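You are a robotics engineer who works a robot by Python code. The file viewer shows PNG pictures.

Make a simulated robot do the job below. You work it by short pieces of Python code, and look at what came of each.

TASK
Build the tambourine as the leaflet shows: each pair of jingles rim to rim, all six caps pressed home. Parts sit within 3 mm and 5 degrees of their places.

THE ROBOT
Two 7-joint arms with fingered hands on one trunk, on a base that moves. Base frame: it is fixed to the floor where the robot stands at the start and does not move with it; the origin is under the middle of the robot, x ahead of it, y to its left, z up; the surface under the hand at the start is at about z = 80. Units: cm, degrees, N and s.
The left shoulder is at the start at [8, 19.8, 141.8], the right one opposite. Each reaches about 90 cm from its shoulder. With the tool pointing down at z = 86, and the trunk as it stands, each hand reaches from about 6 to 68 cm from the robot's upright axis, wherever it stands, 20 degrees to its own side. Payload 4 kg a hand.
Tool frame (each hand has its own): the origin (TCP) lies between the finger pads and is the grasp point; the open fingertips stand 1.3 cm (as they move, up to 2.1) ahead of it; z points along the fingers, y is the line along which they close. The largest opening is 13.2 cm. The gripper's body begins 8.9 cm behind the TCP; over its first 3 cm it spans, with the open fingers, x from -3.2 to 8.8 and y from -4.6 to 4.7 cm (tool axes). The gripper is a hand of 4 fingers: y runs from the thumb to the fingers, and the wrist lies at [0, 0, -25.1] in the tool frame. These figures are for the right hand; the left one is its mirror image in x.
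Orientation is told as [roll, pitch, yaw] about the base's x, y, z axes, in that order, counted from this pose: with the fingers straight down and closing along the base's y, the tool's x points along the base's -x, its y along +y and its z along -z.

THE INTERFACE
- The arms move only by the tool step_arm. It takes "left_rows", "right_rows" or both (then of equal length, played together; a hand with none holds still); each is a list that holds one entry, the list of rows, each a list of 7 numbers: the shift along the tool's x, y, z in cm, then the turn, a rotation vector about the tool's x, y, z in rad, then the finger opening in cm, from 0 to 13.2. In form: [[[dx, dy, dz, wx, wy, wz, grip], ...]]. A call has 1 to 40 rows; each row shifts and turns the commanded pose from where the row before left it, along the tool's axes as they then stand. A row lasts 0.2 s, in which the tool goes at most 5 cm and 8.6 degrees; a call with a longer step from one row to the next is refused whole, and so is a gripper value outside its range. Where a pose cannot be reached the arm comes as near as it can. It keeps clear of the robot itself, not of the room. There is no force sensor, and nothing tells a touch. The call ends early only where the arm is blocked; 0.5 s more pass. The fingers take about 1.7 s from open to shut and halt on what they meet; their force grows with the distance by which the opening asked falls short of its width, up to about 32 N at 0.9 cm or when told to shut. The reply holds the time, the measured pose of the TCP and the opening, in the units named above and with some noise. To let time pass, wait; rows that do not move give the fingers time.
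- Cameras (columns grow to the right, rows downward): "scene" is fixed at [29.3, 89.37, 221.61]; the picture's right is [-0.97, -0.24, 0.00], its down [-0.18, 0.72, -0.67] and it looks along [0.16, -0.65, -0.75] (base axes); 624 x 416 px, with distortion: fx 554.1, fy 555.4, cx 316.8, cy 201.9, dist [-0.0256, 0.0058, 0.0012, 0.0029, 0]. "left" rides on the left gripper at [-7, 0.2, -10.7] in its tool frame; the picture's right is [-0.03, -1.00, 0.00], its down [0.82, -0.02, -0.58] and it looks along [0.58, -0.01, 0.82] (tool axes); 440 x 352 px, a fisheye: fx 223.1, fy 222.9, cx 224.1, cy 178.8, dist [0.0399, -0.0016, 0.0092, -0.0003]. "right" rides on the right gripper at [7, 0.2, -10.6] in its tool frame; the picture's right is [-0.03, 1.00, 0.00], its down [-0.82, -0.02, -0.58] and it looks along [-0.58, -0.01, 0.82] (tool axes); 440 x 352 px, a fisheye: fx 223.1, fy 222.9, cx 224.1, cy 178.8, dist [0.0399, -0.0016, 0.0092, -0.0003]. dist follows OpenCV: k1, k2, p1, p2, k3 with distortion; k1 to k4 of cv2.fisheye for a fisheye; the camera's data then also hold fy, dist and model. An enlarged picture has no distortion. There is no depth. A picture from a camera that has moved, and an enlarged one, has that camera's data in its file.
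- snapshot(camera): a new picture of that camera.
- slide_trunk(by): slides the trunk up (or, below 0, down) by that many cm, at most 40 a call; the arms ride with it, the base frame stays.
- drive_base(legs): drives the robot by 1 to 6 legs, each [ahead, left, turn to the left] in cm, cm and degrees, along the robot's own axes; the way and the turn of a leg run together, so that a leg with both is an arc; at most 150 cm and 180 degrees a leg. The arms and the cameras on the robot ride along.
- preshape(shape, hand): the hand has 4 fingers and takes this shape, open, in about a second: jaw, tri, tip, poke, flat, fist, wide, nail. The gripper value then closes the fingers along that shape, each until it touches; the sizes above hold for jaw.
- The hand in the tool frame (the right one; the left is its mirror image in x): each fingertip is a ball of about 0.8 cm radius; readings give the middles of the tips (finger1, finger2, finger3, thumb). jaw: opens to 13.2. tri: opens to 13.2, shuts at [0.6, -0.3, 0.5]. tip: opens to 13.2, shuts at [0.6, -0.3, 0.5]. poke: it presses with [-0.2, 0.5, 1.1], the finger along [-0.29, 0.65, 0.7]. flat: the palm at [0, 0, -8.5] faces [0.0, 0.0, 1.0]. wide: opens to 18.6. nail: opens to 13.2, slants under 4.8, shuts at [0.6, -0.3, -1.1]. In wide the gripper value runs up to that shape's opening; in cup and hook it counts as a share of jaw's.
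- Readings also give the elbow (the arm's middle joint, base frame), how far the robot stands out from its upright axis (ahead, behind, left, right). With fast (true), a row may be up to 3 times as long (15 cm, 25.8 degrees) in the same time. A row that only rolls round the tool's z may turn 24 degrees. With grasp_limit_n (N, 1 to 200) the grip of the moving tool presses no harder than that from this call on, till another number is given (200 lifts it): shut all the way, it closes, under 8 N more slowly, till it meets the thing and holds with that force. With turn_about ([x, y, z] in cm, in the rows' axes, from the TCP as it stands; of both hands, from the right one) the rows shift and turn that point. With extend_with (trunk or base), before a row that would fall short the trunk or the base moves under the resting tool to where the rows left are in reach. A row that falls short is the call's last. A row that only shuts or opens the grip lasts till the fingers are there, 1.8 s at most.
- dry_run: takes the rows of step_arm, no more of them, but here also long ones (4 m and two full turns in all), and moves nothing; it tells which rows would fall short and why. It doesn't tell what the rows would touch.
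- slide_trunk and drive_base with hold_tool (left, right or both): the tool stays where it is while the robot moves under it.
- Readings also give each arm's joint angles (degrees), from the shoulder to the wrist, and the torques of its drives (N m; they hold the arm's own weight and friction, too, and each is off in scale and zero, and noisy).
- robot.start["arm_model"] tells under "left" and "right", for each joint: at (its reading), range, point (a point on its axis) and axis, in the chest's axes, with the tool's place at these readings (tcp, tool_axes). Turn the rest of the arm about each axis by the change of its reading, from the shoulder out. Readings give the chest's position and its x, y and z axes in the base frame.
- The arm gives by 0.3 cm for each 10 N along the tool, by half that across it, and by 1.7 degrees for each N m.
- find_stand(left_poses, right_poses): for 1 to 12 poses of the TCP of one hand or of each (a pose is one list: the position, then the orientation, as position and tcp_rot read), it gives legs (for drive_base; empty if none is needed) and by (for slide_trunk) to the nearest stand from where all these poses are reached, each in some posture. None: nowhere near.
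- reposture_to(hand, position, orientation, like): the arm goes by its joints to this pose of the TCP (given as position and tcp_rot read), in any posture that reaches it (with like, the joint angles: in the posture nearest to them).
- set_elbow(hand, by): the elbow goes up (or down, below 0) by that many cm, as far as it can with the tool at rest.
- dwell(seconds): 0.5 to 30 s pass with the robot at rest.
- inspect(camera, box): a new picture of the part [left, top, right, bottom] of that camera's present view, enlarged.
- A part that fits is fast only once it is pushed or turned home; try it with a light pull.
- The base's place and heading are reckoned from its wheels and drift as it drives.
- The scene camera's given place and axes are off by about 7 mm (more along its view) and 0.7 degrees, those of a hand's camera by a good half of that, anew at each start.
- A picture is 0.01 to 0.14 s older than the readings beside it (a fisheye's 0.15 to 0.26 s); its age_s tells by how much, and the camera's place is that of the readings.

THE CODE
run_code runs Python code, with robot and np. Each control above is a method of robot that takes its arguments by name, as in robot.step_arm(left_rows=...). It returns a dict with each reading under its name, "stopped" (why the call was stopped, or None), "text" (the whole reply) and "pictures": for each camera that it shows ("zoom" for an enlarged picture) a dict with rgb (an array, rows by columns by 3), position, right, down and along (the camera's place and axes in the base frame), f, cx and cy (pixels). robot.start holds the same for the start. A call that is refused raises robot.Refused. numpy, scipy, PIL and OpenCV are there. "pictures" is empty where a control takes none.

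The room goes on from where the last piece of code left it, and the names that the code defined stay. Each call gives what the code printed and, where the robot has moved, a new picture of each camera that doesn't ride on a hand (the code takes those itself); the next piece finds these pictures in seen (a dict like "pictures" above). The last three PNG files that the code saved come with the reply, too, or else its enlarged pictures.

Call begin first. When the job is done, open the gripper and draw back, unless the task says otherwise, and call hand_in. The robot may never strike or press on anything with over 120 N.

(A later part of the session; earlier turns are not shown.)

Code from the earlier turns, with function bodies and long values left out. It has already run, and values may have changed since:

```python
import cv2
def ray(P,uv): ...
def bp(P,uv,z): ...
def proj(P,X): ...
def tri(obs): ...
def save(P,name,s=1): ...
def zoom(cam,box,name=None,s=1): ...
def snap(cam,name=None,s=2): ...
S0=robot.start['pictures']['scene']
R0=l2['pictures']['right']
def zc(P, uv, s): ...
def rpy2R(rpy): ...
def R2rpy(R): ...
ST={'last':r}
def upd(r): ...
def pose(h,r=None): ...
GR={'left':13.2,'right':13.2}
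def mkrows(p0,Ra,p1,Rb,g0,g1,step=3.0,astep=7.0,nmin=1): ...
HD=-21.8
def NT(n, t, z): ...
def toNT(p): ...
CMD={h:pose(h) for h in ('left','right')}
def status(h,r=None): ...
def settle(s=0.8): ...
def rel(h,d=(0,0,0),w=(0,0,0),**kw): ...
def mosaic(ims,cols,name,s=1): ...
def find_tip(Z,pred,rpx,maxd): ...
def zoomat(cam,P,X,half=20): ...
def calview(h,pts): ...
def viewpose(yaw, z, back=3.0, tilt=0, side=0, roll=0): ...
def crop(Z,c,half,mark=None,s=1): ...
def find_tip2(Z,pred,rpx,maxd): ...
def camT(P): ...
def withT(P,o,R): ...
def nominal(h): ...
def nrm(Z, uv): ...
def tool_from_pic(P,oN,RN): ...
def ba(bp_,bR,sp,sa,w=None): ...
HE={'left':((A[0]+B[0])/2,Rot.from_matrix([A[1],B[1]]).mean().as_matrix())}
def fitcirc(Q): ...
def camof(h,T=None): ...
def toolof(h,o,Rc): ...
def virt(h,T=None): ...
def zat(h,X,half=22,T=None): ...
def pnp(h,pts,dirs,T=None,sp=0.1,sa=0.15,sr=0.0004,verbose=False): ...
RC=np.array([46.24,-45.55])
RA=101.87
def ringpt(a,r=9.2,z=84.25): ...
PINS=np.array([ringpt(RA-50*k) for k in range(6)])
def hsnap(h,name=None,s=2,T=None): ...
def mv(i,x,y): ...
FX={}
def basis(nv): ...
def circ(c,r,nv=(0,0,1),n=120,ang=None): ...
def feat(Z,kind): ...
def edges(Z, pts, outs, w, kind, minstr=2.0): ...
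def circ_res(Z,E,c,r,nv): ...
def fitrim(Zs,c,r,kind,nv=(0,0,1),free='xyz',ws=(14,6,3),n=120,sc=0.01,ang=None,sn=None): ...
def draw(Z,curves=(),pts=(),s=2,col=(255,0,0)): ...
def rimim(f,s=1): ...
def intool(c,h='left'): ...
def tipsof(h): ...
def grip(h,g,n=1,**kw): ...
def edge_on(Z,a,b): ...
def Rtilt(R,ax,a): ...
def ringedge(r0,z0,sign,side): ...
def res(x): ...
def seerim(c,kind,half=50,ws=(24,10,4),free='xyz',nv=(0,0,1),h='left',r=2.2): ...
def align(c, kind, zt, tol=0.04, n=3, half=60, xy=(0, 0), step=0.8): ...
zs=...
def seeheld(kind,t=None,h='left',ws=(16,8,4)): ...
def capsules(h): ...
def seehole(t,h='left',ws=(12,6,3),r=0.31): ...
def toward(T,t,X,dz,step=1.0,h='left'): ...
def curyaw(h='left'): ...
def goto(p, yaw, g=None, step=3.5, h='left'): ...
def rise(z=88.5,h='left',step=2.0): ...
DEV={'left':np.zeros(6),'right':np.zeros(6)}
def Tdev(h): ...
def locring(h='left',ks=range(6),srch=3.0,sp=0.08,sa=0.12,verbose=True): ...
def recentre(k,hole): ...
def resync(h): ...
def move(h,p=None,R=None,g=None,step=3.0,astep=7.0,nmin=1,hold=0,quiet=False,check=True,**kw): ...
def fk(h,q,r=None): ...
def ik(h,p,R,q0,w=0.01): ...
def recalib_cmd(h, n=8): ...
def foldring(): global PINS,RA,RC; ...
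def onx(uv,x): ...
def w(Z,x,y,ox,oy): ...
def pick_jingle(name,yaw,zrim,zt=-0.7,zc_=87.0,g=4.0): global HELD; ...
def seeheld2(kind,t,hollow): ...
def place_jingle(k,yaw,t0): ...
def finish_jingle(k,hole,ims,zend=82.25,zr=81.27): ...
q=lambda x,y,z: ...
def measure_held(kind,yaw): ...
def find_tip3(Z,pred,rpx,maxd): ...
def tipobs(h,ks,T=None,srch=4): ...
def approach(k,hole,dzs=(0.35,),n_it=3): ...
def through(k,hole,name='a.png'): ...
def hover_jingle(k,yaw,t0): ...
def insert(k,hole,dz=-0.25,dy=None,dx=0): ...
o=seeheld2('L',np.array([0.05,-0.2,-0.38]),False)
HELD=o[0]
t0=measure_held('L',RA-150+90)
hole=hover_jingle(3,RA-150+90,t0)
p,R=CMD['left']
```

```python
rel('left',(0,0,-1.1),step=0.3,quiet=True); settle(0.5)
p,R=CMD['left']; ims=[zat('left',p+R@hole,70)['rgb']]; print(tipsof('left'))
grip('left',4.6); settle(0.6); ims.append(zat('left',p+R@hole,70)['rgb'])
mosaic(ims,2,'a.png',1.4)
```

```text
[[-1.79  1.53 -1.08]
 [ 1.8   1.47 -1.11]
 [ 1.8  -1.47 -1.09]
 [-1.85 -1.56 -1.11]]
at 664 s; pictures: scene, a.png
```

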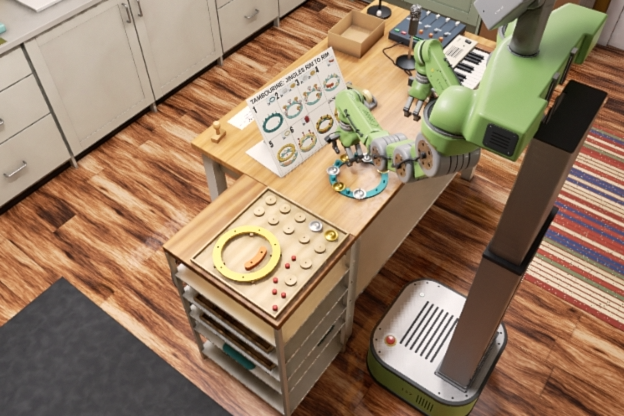

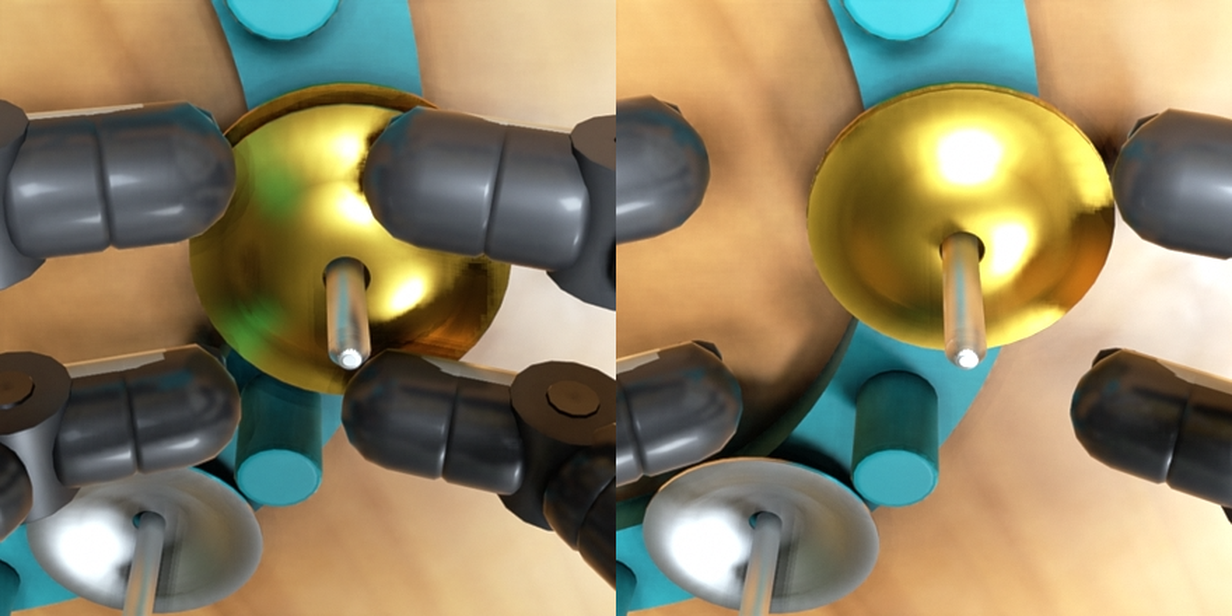

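```python
rise(90,step=1.5); goto(NT(60.5,-24.5,91),HD+60,g=6); settle(0.8); DEV['left']=np.zeros(6)
def acquire(h='left'):
    global RC,RA,PINS
    P=hsnap(h); Fm=feat(P,'T'); mask=(Fm>25).astype(np.float32)
    # search ring centre: teal annulus coverage, then angle from gaps covered by jingles
    best=None; ang=np.arange(0,360,3)
    for dx in np.arange(-2,2.01,0.1):
        for dy in np.arange(-2,2.01,0.1):
            c=np.r_[RC+[dx,dy],80.6]; s=0
            for r,sg in ((10.3,1),(8.2,1),(10.7,-1),(7.4,-1)):
                u=proj(P,circ(c,r,ang=ang)).astype(np.float32); s+=sg*cv2.remap(mask,u[:,:1],u[:,1:],cv2.INTER_LINEAR).sum()
            if best is None or s>best[0]: best=(s,c[:2])
    RC=best[1]; PINS=np.array([ringpt(RA-50*k) for k in range(6)]); print('  centre',RC)
    return P
P=acquire(); save(draw(P,[PINS,circ(np.r_[RC,80.6],10.5),circ(np.r_[RC,80.6],8)],s=2.5),'a.png')
```

```text
centre [ 46.436 -45.608]
at 667 s; pictures: scene, a.png
```

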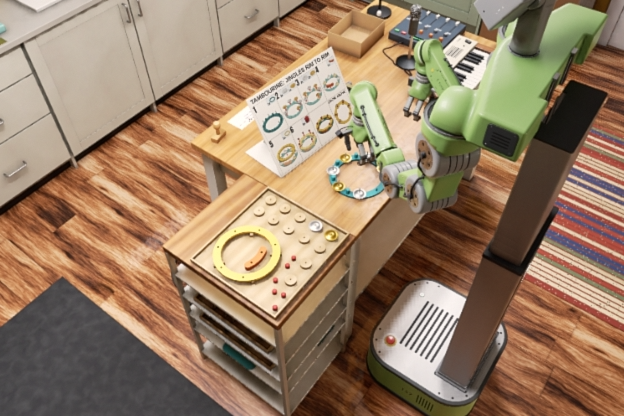

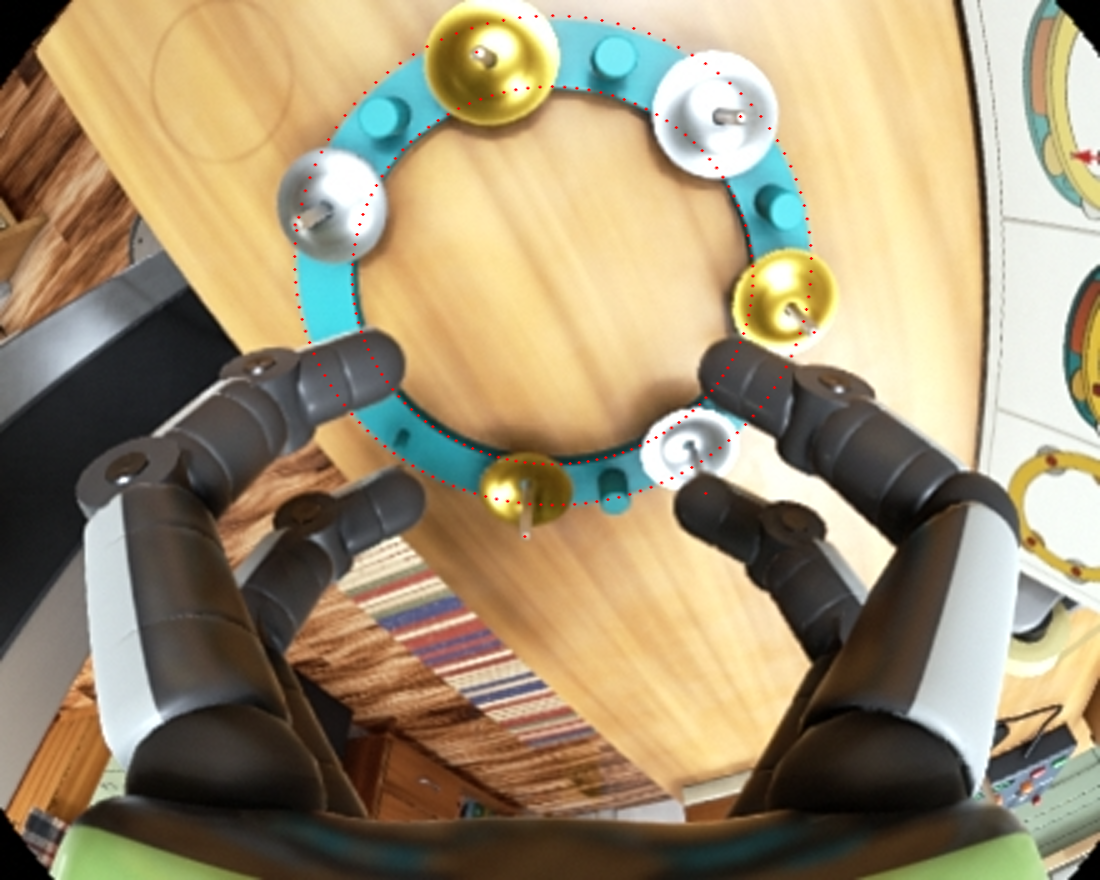

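```python
T,ims,n=locring(srch=5,sp=0.25,sa=0.5); foldring()
def seerim(c,kind,half=50,ws=(24,10,4),free='xyz',nv=(0,0,1),h='left',r=2.2):
    Z=zat(h,c,half); f=fitrim(Z,c,r,kind,ws=ws,free=free,nv=nv)
    if kind in 'SG':
        f2=fitrim(Z,f['c'],r,'L',ws=(8,4),free=free,nv=nv)
        if f2['inl']>f['inl']+0.03: f=f2
    f['Z']=Z; return f
def pick_jingle(name,yaw,zrim,zt=-0.7,zc_=87.0,g=4.0,gc=1.9):
    global HELD
    kind=name[0]; c=np.r_[FX[name][:2],zrim]; ims=[]
    rise(zc_); goto(np.r_[c[:2],max(zc_,CMD['left'][0][2])],yaw,g=g)
    move('left',c+[0,0,3],quiet=True); settle(0.7)
    f=seerim(c,kind,60,ws=(45,16,5)); print('  first',f['c'],f['inl']); ims.append(rimim(f))
    if f['inl']<0.6 or np.linalg.norm(f['c']-c)>0.9: save(ims[0],'a.png',2); raise RuntimeError('bad first fit')
    f=align(f['c'],kind,0.3,n=2,tol=0.15,half=64,step=1.2)
    f=align(f['c'],kind,zt,n=3,half=66,tol=0.08,step=0.5); ims.append(rimim(f)); c0=f['c']
    r=grip('left',gc,grasp_limit_n=4); settle(0.7); print('  closed',tipsof('left')[:,1],ST['last']['left_grip_width'])
    o=seeheld2('L',intool(f['c'])+[0,0,0.2],False); ims.append(cv2.resize(o[3],(440,440)))
    if o[1][2]<0.997: mosaic(ims,3,'a.png'); raise RuntimeError('tilted')
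    rel('left',(0,0,1.0),step=0.25,quiet=True); settle(0.5)
    o=seeheld2('L',o[0],False); ims.append(cv2.resize(o[3],(440,440))); HELD=o[0]; print('  lifted',tipsof('left')[:,1],ST['last']['left_grip_width'])
    mosaic(ims,4,'a.png')
    if o[1][2]<0.997 or abs(HELD[2]+0.45)>0.25: raise RuntimeError('bad hold')
goto(NT(60,-8,89),HD+90,g=3.6)
FX['Sd1'][:2]+=[0.2,0.2]
pick_jingle('Sd1',HD+90,81.7,zt=-0.72,g=3.6)
```

```text
loc [0, 1, 2, 5] res [0.2 0.3 0.2 0. ] dev [-0.059  0.086  0.043] [ 0.15  -0.219  0.004]
  ring now [ 46.495 -45.694] 102.01074707354917
  first [ 55.805 -19.331  81.817] 1.0
  align [ 0.077 -0.014  0.331] 0.97
  align [-0.081  0.028 -0.788] 0.97
  align [ 0.064 -0.006 -0.737] 0.98
  closed [ 1.73  1.81 -1.67 -2.  ] 2.25
  held rim [-0.041 -0.071 -0.507] n [0.016 0.    1.   ] inl 0.99 hole pred [-0.049 -0.071 -1.007] seen [-0.037 -0.073 -1.007] 1.0
  held rim [-0.042 -0.091 -0.434] n [0.018 0.005 1.   ] inl 0.98 hole pred [-0.05  -0.094 -0.934] seen [-0.078 -0.095 -0.934] 0.6666666666666666
  lifted [ 1.71  1.74 -1.73 -1.99] 2.08
at 680 s; pictures: scene, a.png
```

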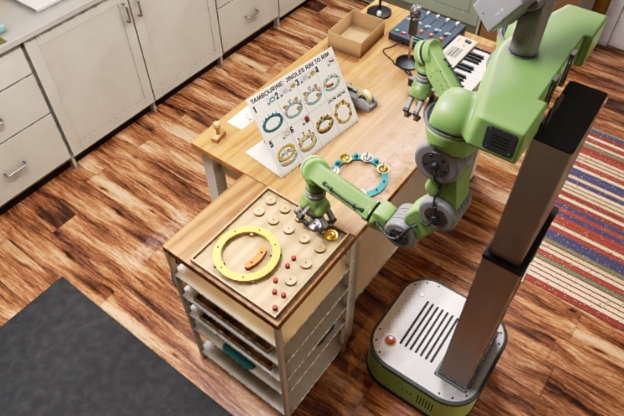

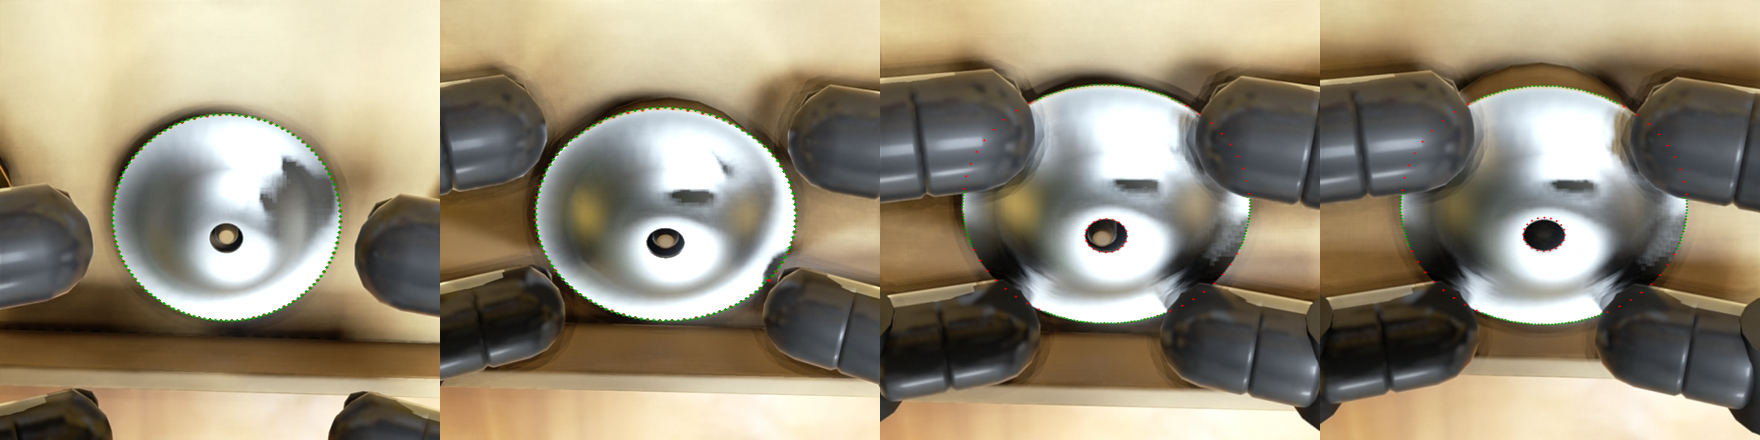

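```python
t0=measure_held('S',RA-200+90)
hole=hover_jingle(4,RA-200+90,t0); status('left')
```

```text
held rim [-0.004 -0.099 -0.381] n [ 0.004 -0.001  1.   ] inl 0.98 hole pred [-0.006 -0.098 -0.881] seen [ 0.004 -0.091 -0.881] 0.5833333333333334
  held rim [-0.023 -0.097 -0.424] n [0.004 0.006 1.   ] inl 0.96 hole pred [-0.025 -0.1   -0.924] seen [-0.028 -0.094 -0.924] 0.75
  hole [-0.042 -0.103 -0.902] 1.0
  loc [0, 1, 2, 3, 4] res [0.1 0.4 1.7 0.8 1.6] dev [-0.004 -0.089  0.105] [-0.18   0.182  0.071]
  loc [0, 2, 3, 5] res [0.5 0.4 0.6 1. ] dev [-0.169 -0.105  0.077] [-0.024  0.245  0.073]
  pin-hole [ 0.134  0.022 -1.371] [-0.072 -0.103 -0.902]
  loc [0, 2, 3, 5] res [0.4 0.  0.2 0.9] dev [-0.116 -0.015  0.088] [0.016 0.281 0.056]
  pin-hole [-0.045 -0.088 -0.391] [-0.063 -0.105 -0.902]
  loc [0, 2, 3, 5] res [0.2 0.6 0.9 1. ] dev [-0.082 -0.008  0.12 ] [0.03  0.248 0.062]
  pin-hole [-0.043 -0.006 -0.412] [-0.073 -0.105 -0.902]
left pos [ 45.25 -54.6   83.65] NT [ 62.409 -33.673  83.65 ] rpy [-0.1, 0.2, -8.0] grip 2.05 err [-0.029  0.077  0.01 ] [-0.071  0.212 -0.011] j [-42.2, 30.2, 15.8, 46.2, 143.3, 112.5, -70.7] stopped None t 693.3
at 693 s; pictures: scene, c.png, a.png
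```

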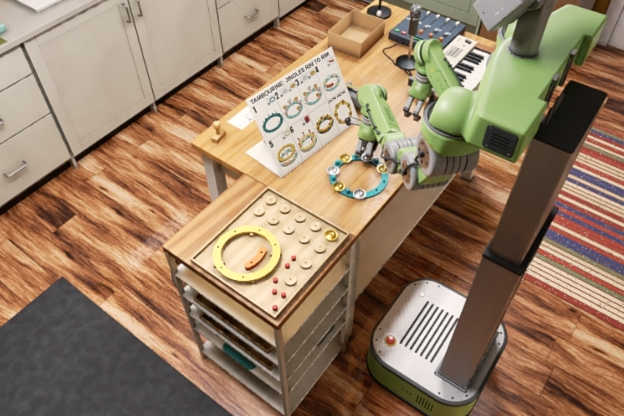

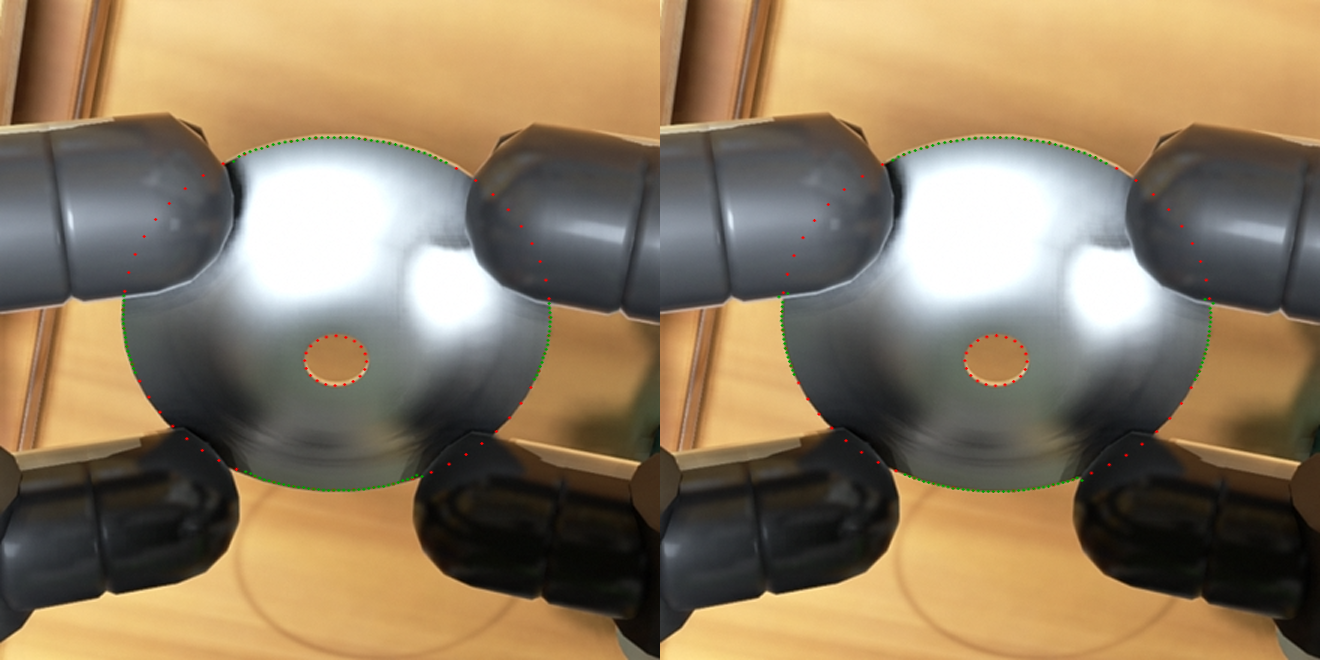

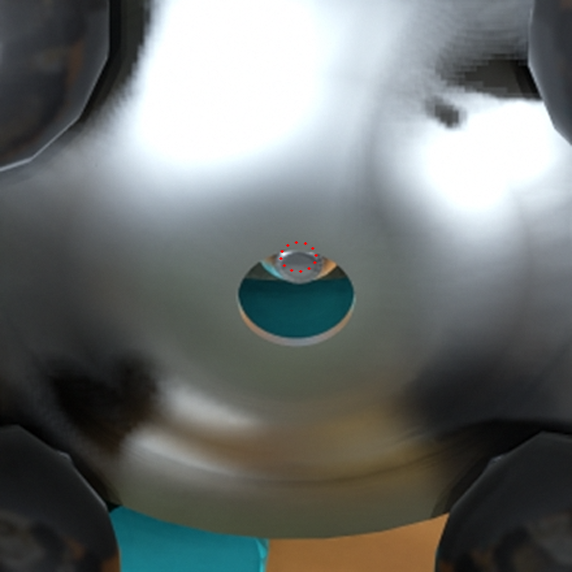

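```python
ims=insert(4,hole)
```

```text
in [ 0.022 -0.004  0.   ] 0.8 2.05
at 695 s; pictures: scene, a.png
```

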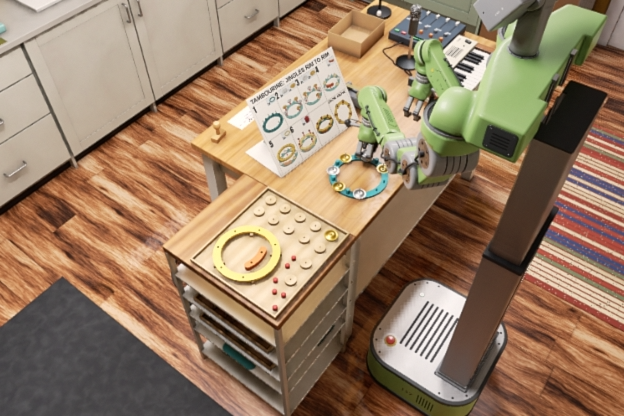

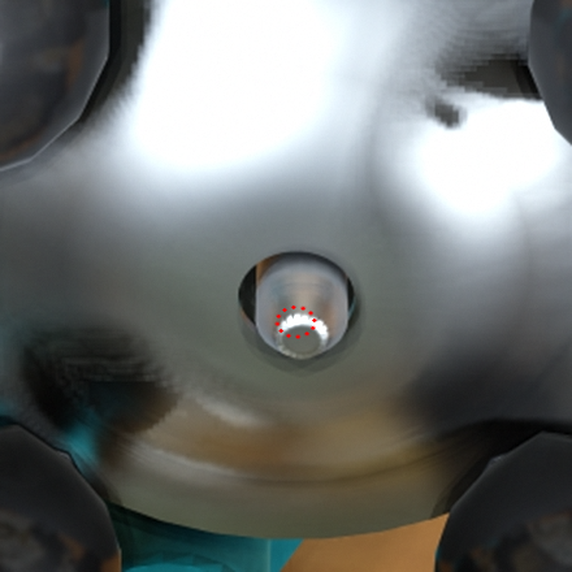

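```python
finish_jingle(4,hole,ims)
rise(88.5); goto(NT(60,-10,88.5),HD+60,g=3.2)
c=NT(52.85,2.9,81.7); goto(np.r_[c[:2],87],HD+90)
move('left',c+[0,0,3],Rtilt(rpy2R([0,0,HD+90]),'x',-2),quiet=True); settle(0.7)
f=seerim(c,'G',60,ws=(45,16,5)); print(f['c'],f['inl']); ims=[rimim(f)]
f=align(f['c'],'G',0.3,n=2,tol=0.1,half=64,step=1.2)
f=align(f['c'],'G',-0.3,n=1,half=66,step=0.5); ims.append(rimim(f))
f=align(f['c'],'G',-0.7,n=2,half=66,tol=0.07,step=0.3); ims.append(rimim(f)); mosaic(ims,3,'a.png')
```

```text
placed [ 0.137 -0.052  1.314] tilt 2.6 0.9666666666666667 4
[ 50.117 -16.842  81.804] 0.9583333333333334
  align [0.009 0.031 0.316] 0.9
  align [ 0.05   0.01  -0.286] 0.88
  align [ 0.046 -0.091 -0.719] 0.9
  align [ 0.014  0.068 -0.732] 0.75
at 712 s; pictures: scene, b.png, a.png
```

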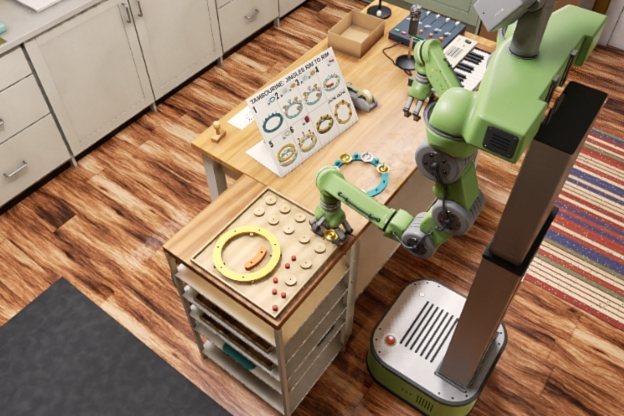

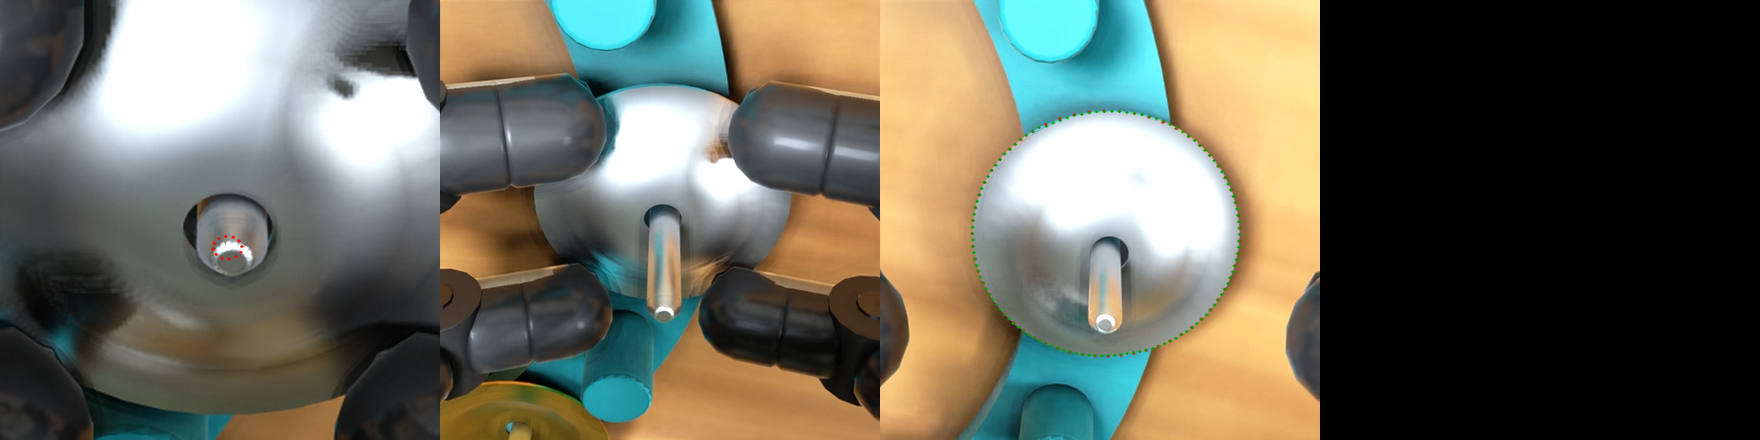

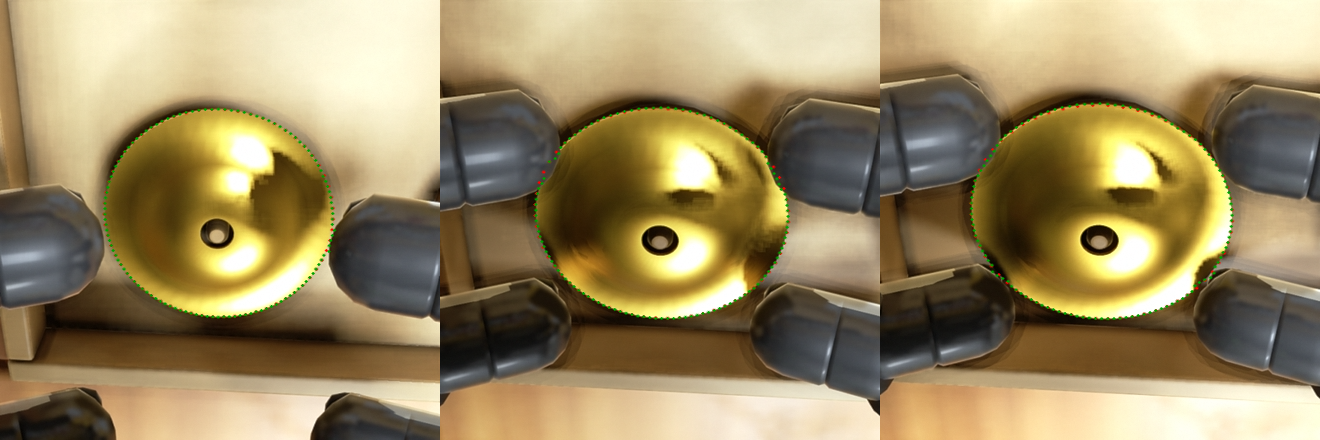

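```python
ims=[]
r=grip('left',1.9,grasp_limit_n=4); settle(0.7); print('  closed',tipsof('left')[:,1],ST['last']['left_grip_width'])
o=seeheld2('L',intool(f['c'])+[0,0,0.2],False); ims.append(o[3])
if o[1][2]>0.996:
    rel('left',(0,0,1.0),step=0.25,quiet=True); settle(0.5)
    o=seeheld2('L',o[0],False); ims.append(o[3]); HELD=o[0]; print('  lifted',tipsof('left')[:,1],ST['last']['left_grip_width'])
mosaic(ims,2,'a.png')
```

```text
closed [ 1.78  1.85 -1.94 -2.01] 2.47
  held rim [-0.007  0.01  -0.614] n [ 0.015 -0.035  0.999] inl 0.99 hole pred [-0.015  0.027 -1.114] seen [-0.001  0.027 -1.114] 1.0
  held rim [ 0.011 -0.007 -0.38 ] n [0.014 0.002 1.   ] inl 0.98 hole pred [ 0.004 -0.008 -0.88 ] seen [ 0.008 -0.01  -0.88 ] 0.7
  lifted [ 1.68  1.9  -1.69 -1.89] 1.98
at 715 s; pictures: scene, a.png
```

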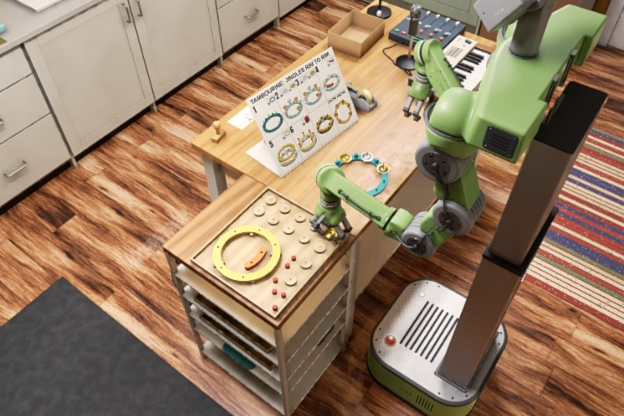

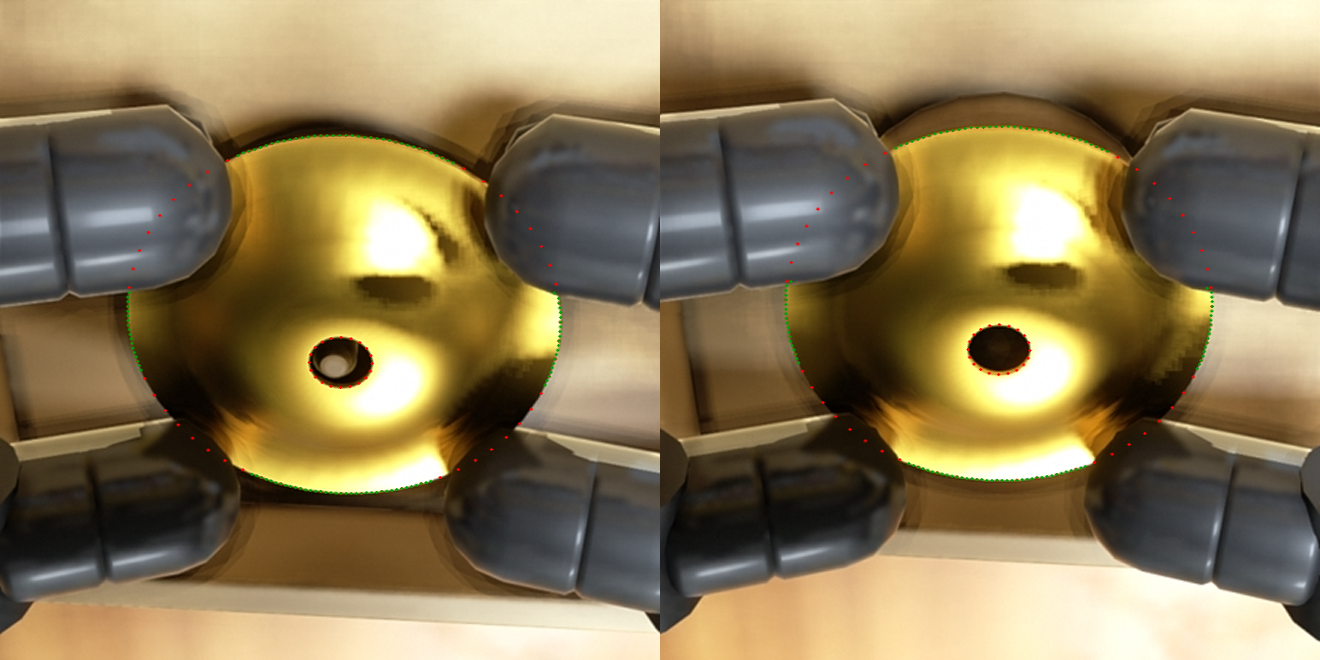

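```python
t0=measure_held('G',0)
hole=hover_jingle(5,RA-250+90,t0); status('left')
```

```text
held rim [ 0.031 -0.027 -0.354] n [-0.015 -0.006  1.   ] inl 1.0 hole pred [ 0.038 -0.024 -0.854] seen [ 0.034 -0.015 -0.854] 0.7166666666666667
  held rim [ 0.028 -0.027 -0.371] n [-0.018 -0.005  1.   ] inl 0.98 hole pred [ 0.037 -0.024 -0.87 ] seen [ 0.024 -0.016 -0.87 ] 0.7166666666666667
  hole [ 0.019 -0.026 -0.862] 1.0
  loc [1, 2, 3, 4] res [0.1 0.2 0.7 0.2] dev [-0.207  0.211  0.093] [ 0.154 -0.004  0.036]
  loc [1, 3, 4] res [0.4 1.6 0.2] dev [-0.182  0.076  0.009] [0.17  0.077 0.1  ]
  pin-hole [-0.041  0.166 -1.316] [-0.014 -0.03  -0.862]
  loc [1, 3, 4] res [0.3 1.1 0.2] dev [-0.121  0.058  0.037] [0.213 0.106 0.107]
  pin-hole [-0.059  0.014 -0.408] [-0.009 -0.03  -0.862]
  loc [1, 3, 4] res [0.3 1.1 0.2] dev [-0.039  0.01   0.018] [0.23  0.162 0.107]
  pin-hole [-0.071  0.027 -0.361] [ 0.015 -0.029 -0.862]
  loc [1, 3, 4] res [0.3 0.8 0.2] dev [-0.165  0.02   0.012] [0.223 0.184 0.089]
  pin-hole [ 0.124 -0.004 -0.374] [ 0.009 -0.03  -0.862]
left pos [ 38.77 -50.64  83.7 ] NT [ 54.917 -32.429  83.7  ] rpy [0.1, 0.0, -58.0] grip 1.97 err [ 0.008 -0.065 -0.05 ] [ 0.053 -0.085 -0.011] j [-47.3, 8.4, 35.0, 54.5, 138.5, 120.9, -120.2] stopped None t 729.6
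at 730 s; pictures: scene, c.png, a.png
```

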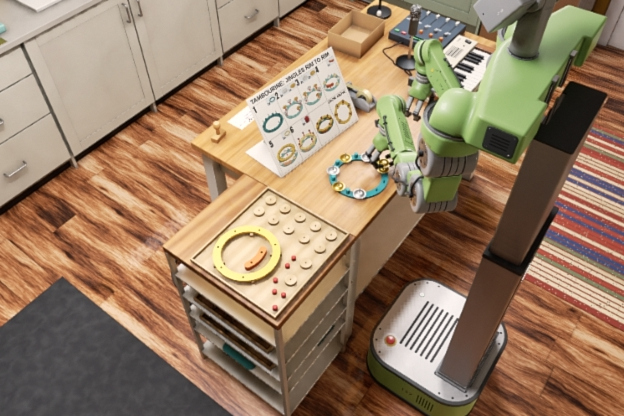

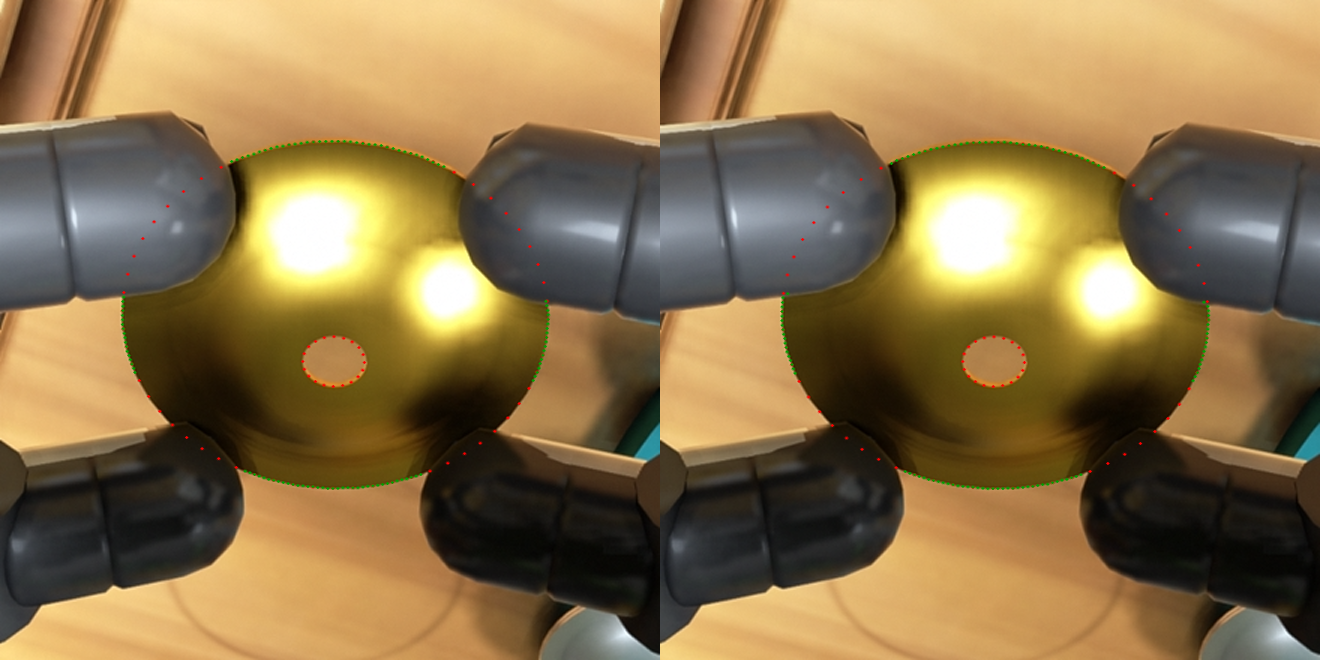

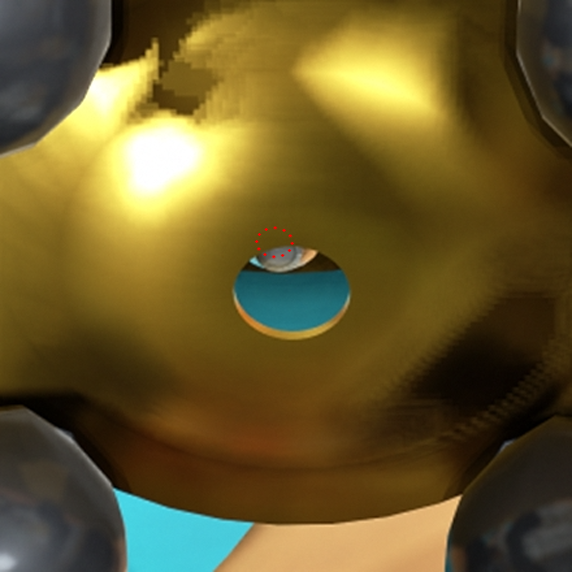

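```python
ims=insert(5,hole,dy=0.06)
```

```text
in [0.081 0.008 0.   ] 0.7833333333333333 1.97
at 732 s; pictures: scene, a.png
```

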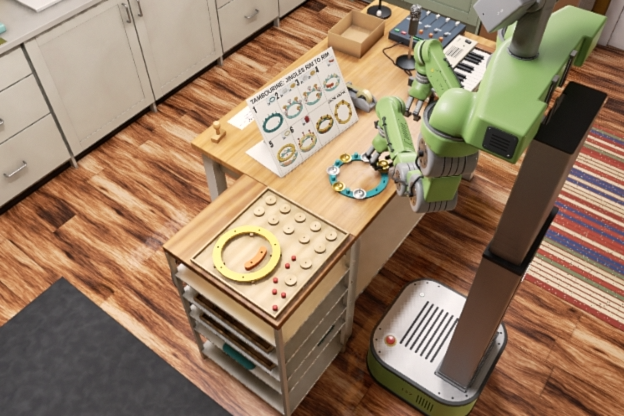

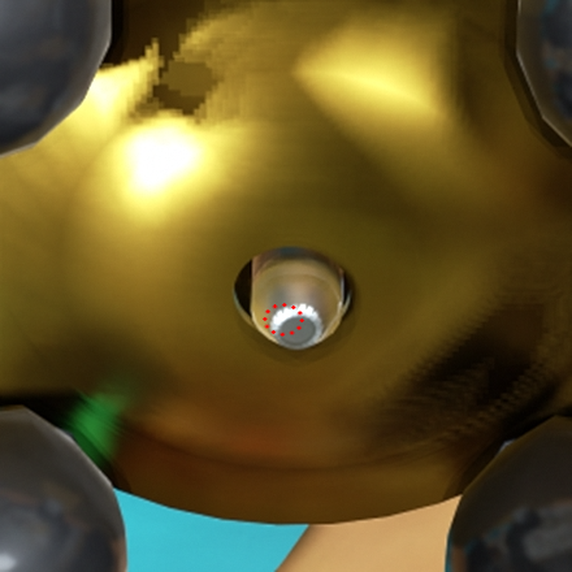

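```python
finish_jingle(5,hole,ims)
rise(89); goto(NT(60,-24,90.5),HD+60,g=6); settle(0.8); DEV['left']=np.zeros(6)
T,_,n=locring(srch=5,sp=0.25,sa=0.5); foldring()
goto(NT(60,-10,89),HD+90,g=6)
R=Rtilt(rpy2R([0,0,HD+90]),'y',42); p=NT(60,-10,85.5); print(toNT(p+R@HE['left'][0]),toNT(p-25*R[:,2]))
move('left',p,R); settle(0.8)
P=hsnap('left','c.png')
zs=[zat('left',np.r_[X[:2],81.6],26) for X in PINS]; mosaic([z for z in zs if z is not None],3,'a.png')
```

```text
placed [-0.022 -0.038  0.828] tilt 2.5 0.9833333333333333 4
  loc [0, 1, 2, 3, 5] res [0.  0.4 0.3 0.7 1.1] dev [-0.183  0.001  0.091] [ 0.276 -0.004 -0.269]
  ring now [ 46.682 -45.695] 102.27959862070298
[60.005  2.071 88.519] [ 59.942   6.728 104.079]
Traceback (most recent call last):
  File "code112", line 7, in <module>
    move('left',p,R); settle(0.8)
    ~~~~^^^^^^^^^^^^
  File "code61", line 14, in move
    if 'every row is in reach' not in d['text']: raise RuntimeError(d['text'])
                                                 ^^^^^^^^^^^^^^^^^^^^^^^^^^^^^
RuntimeError: left hand would fall short: row 6, 7 (row 6: joint 5 at its end (1 is at the shoulder); short by 0.4 cm and 4.0 degrees; another posture of the arm reaches the last pose; with extend_with the robot looks for a place from which the rows are in reach)
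left fingertips at the last pose, as now bent (base frame): [[49.0, -28.9, 84.5], [48.0, -31.4, 86.9], [55.0, -34.2, 86.9], [56.0, -31.8, 84.5]]
at 743 s; pictures: scene, b.png
```

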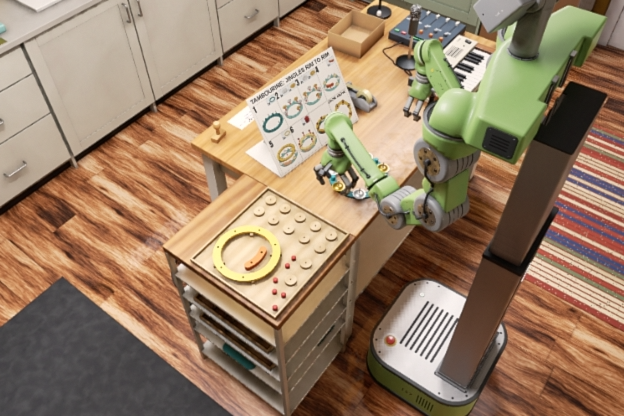

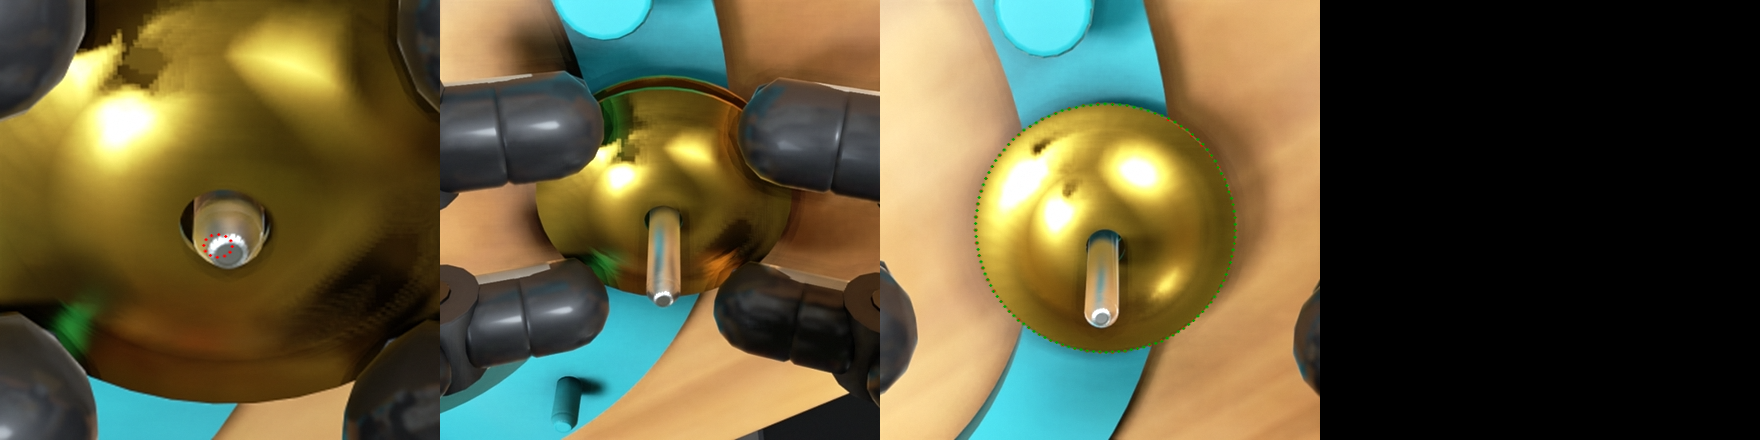

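```python
goto(NT(62,5,89),HD+90,g=6)
resync('right'); print(toNT(CMD['right'][0]),ST['last']['right_joint angles'])
upd(robot.preshape(shape='jaw',hand='right')); GR['right']=13.2
o_,Rc_=camT(R0); p_,R_=pose('right',robot.start); HE['right']=(np.array([7,0.2,-10.6]),R_.T@Rc_); print(HE['right'])
p0,Ra=CMD['right']
for ya,tilt,p in [(45,55,NT(45,-42,86)),(30,55,NT(44,-36,86)),(60,55,NT(48,-46,86)),(75,50,NT(54,-48,86))]:
    R=Rtilt(rpy2R([0,0,HD+ya]),'y',-tilt)
    print(ya,tilt,'cam',toNT(p+R@HE['right'][0]),'wrist',toNT(p-25*R[:,2]),robot.dry_run(right_rows=[mkrows(p0,Ra,p,R,13.2,13.2)])['text'][:160])
```

```text
[ 53.286 -51.003  94.43 ] [24.5, -28.4, 64.9, 81.4, 106.2, 163.5, -8.3]
(array([  7. ,   0.2, -10.6]), array([[-0.026, -0.816, -0.577],
       [ 1.   , -0.021, -0.015],
       [ 0.   , -0.577,  0.817]]))
45 55 cam [ 35.911 -50.869  86.346] wrist [ 30.57  -56.531 100.339] right hand would fall short: row 7, 8, 9, 10, 11 (row 7: joint 5 at its end (1 is at the shoulder); short by 0.6 cm and 3.0 degrees; another posture of the arm 
30 55 cam [ 32.925 -42.215  86.346] wrist [ 26.301 -46.301 100.339] right hand would fall short: row 5, 6, 7, 8, 9 (row 5: joint 5 at its end (1 is at the shoulder); short by 0.9 cm and 3.0 degrees; another posture of the arm re
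60 55 cam [ 41.516 -56.92   86.346] wrist [ 37.823 -63.771 100.339] every row is in reach
right fingertips at the last pose, as now bent (base frame): [[22.2, -55.3, 84.3], [23.9, -54.0, 87.2], [32.9, -65.4, 87.2], [31.4, -66.7,
75 50 cam [ 50.583 -60.15   87.451] wrist [ 49.108 -66.516 102.07 ] every row is in reach
right fingertips at the last pose, as now bent (base frame): [[25.8, -60.9, 84.3], [27.1, -59.1, 87.1], [38.8, -67.8, 87.1], [37.5, -69.6,
at 747 s; pictures: scene
```

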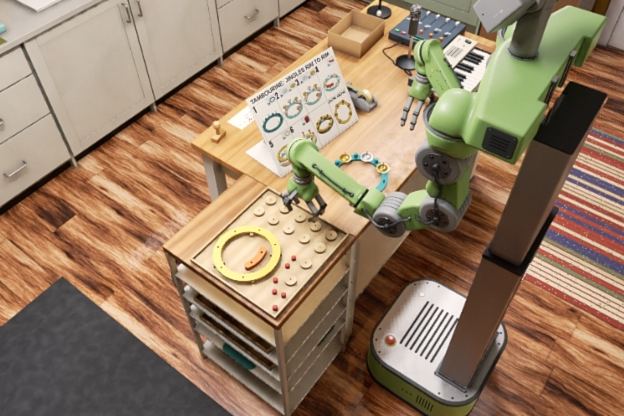

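```python
P=hsnap('right','a.png')
for uv in [(453,114),(410,92),(375,108)]: print(toNT(bp(S0,uv,80)-[2.1,-3.0,0]))
```

```text
[ 49.01  -76.321  80.   ]
[ 70.006 -78.678  80.   ]
[ 76.157 -61.128  80.   ]
at 747 s; pictures: a.png
```

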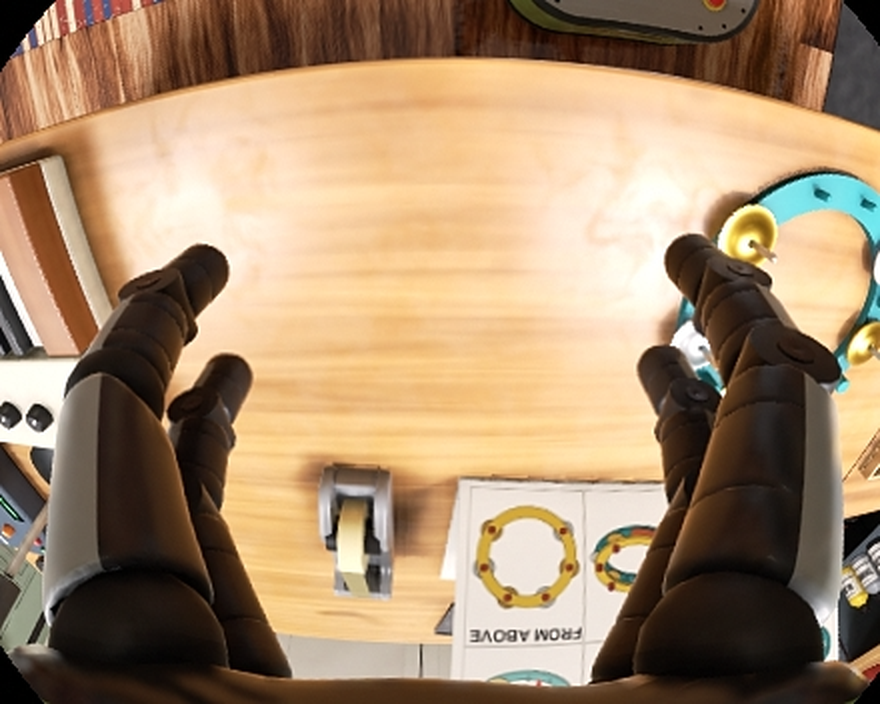

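```python
RV=(NT(48,-46,86),Rtilt(rpy2R([0,0,HD+60]),'y',-55))
move('right',RV[0]+[0,0,4],RV[1]); move('right',RV[0],step=1.5); settle(0.8)
P=hsnap('right'); save(draw(P,[PINS],s=2),'b.png')
zs=[zat('right',np.r_[X[:2],82.2],24) for X in PINS]; mosaic([z for z in zs if z is not None],3,'a.png')
```

```text
right pos [ 27.25 -60.43  90.01] NT [ 47.903 -45.822  90.01 ] rpy [0.3, -55.1, 37.9] grip 13.07 err [-0.023  0.202  0.01 ] [ 0.197  0.027 -0.054] j [60.8, -32.4, 51.3, 75.4, 159.6, 162.6, -88.1] stopped None t 750.5
right pos [ 27.16 -60.55  85.93] NT [ 47.865 -45.967  85.93 ] rpy [0.3, -55.1, 37.9] grip 13.07 err [-0.113  0.082 -0.07 ] [ 0.197  0.027 -0.054] j [61.0, -27.0, 41.6, 76.4, 163.9, 156.3, -85.4] stopped None t 751.6
at 752 s; pictures: scene, b.png, a.png
```

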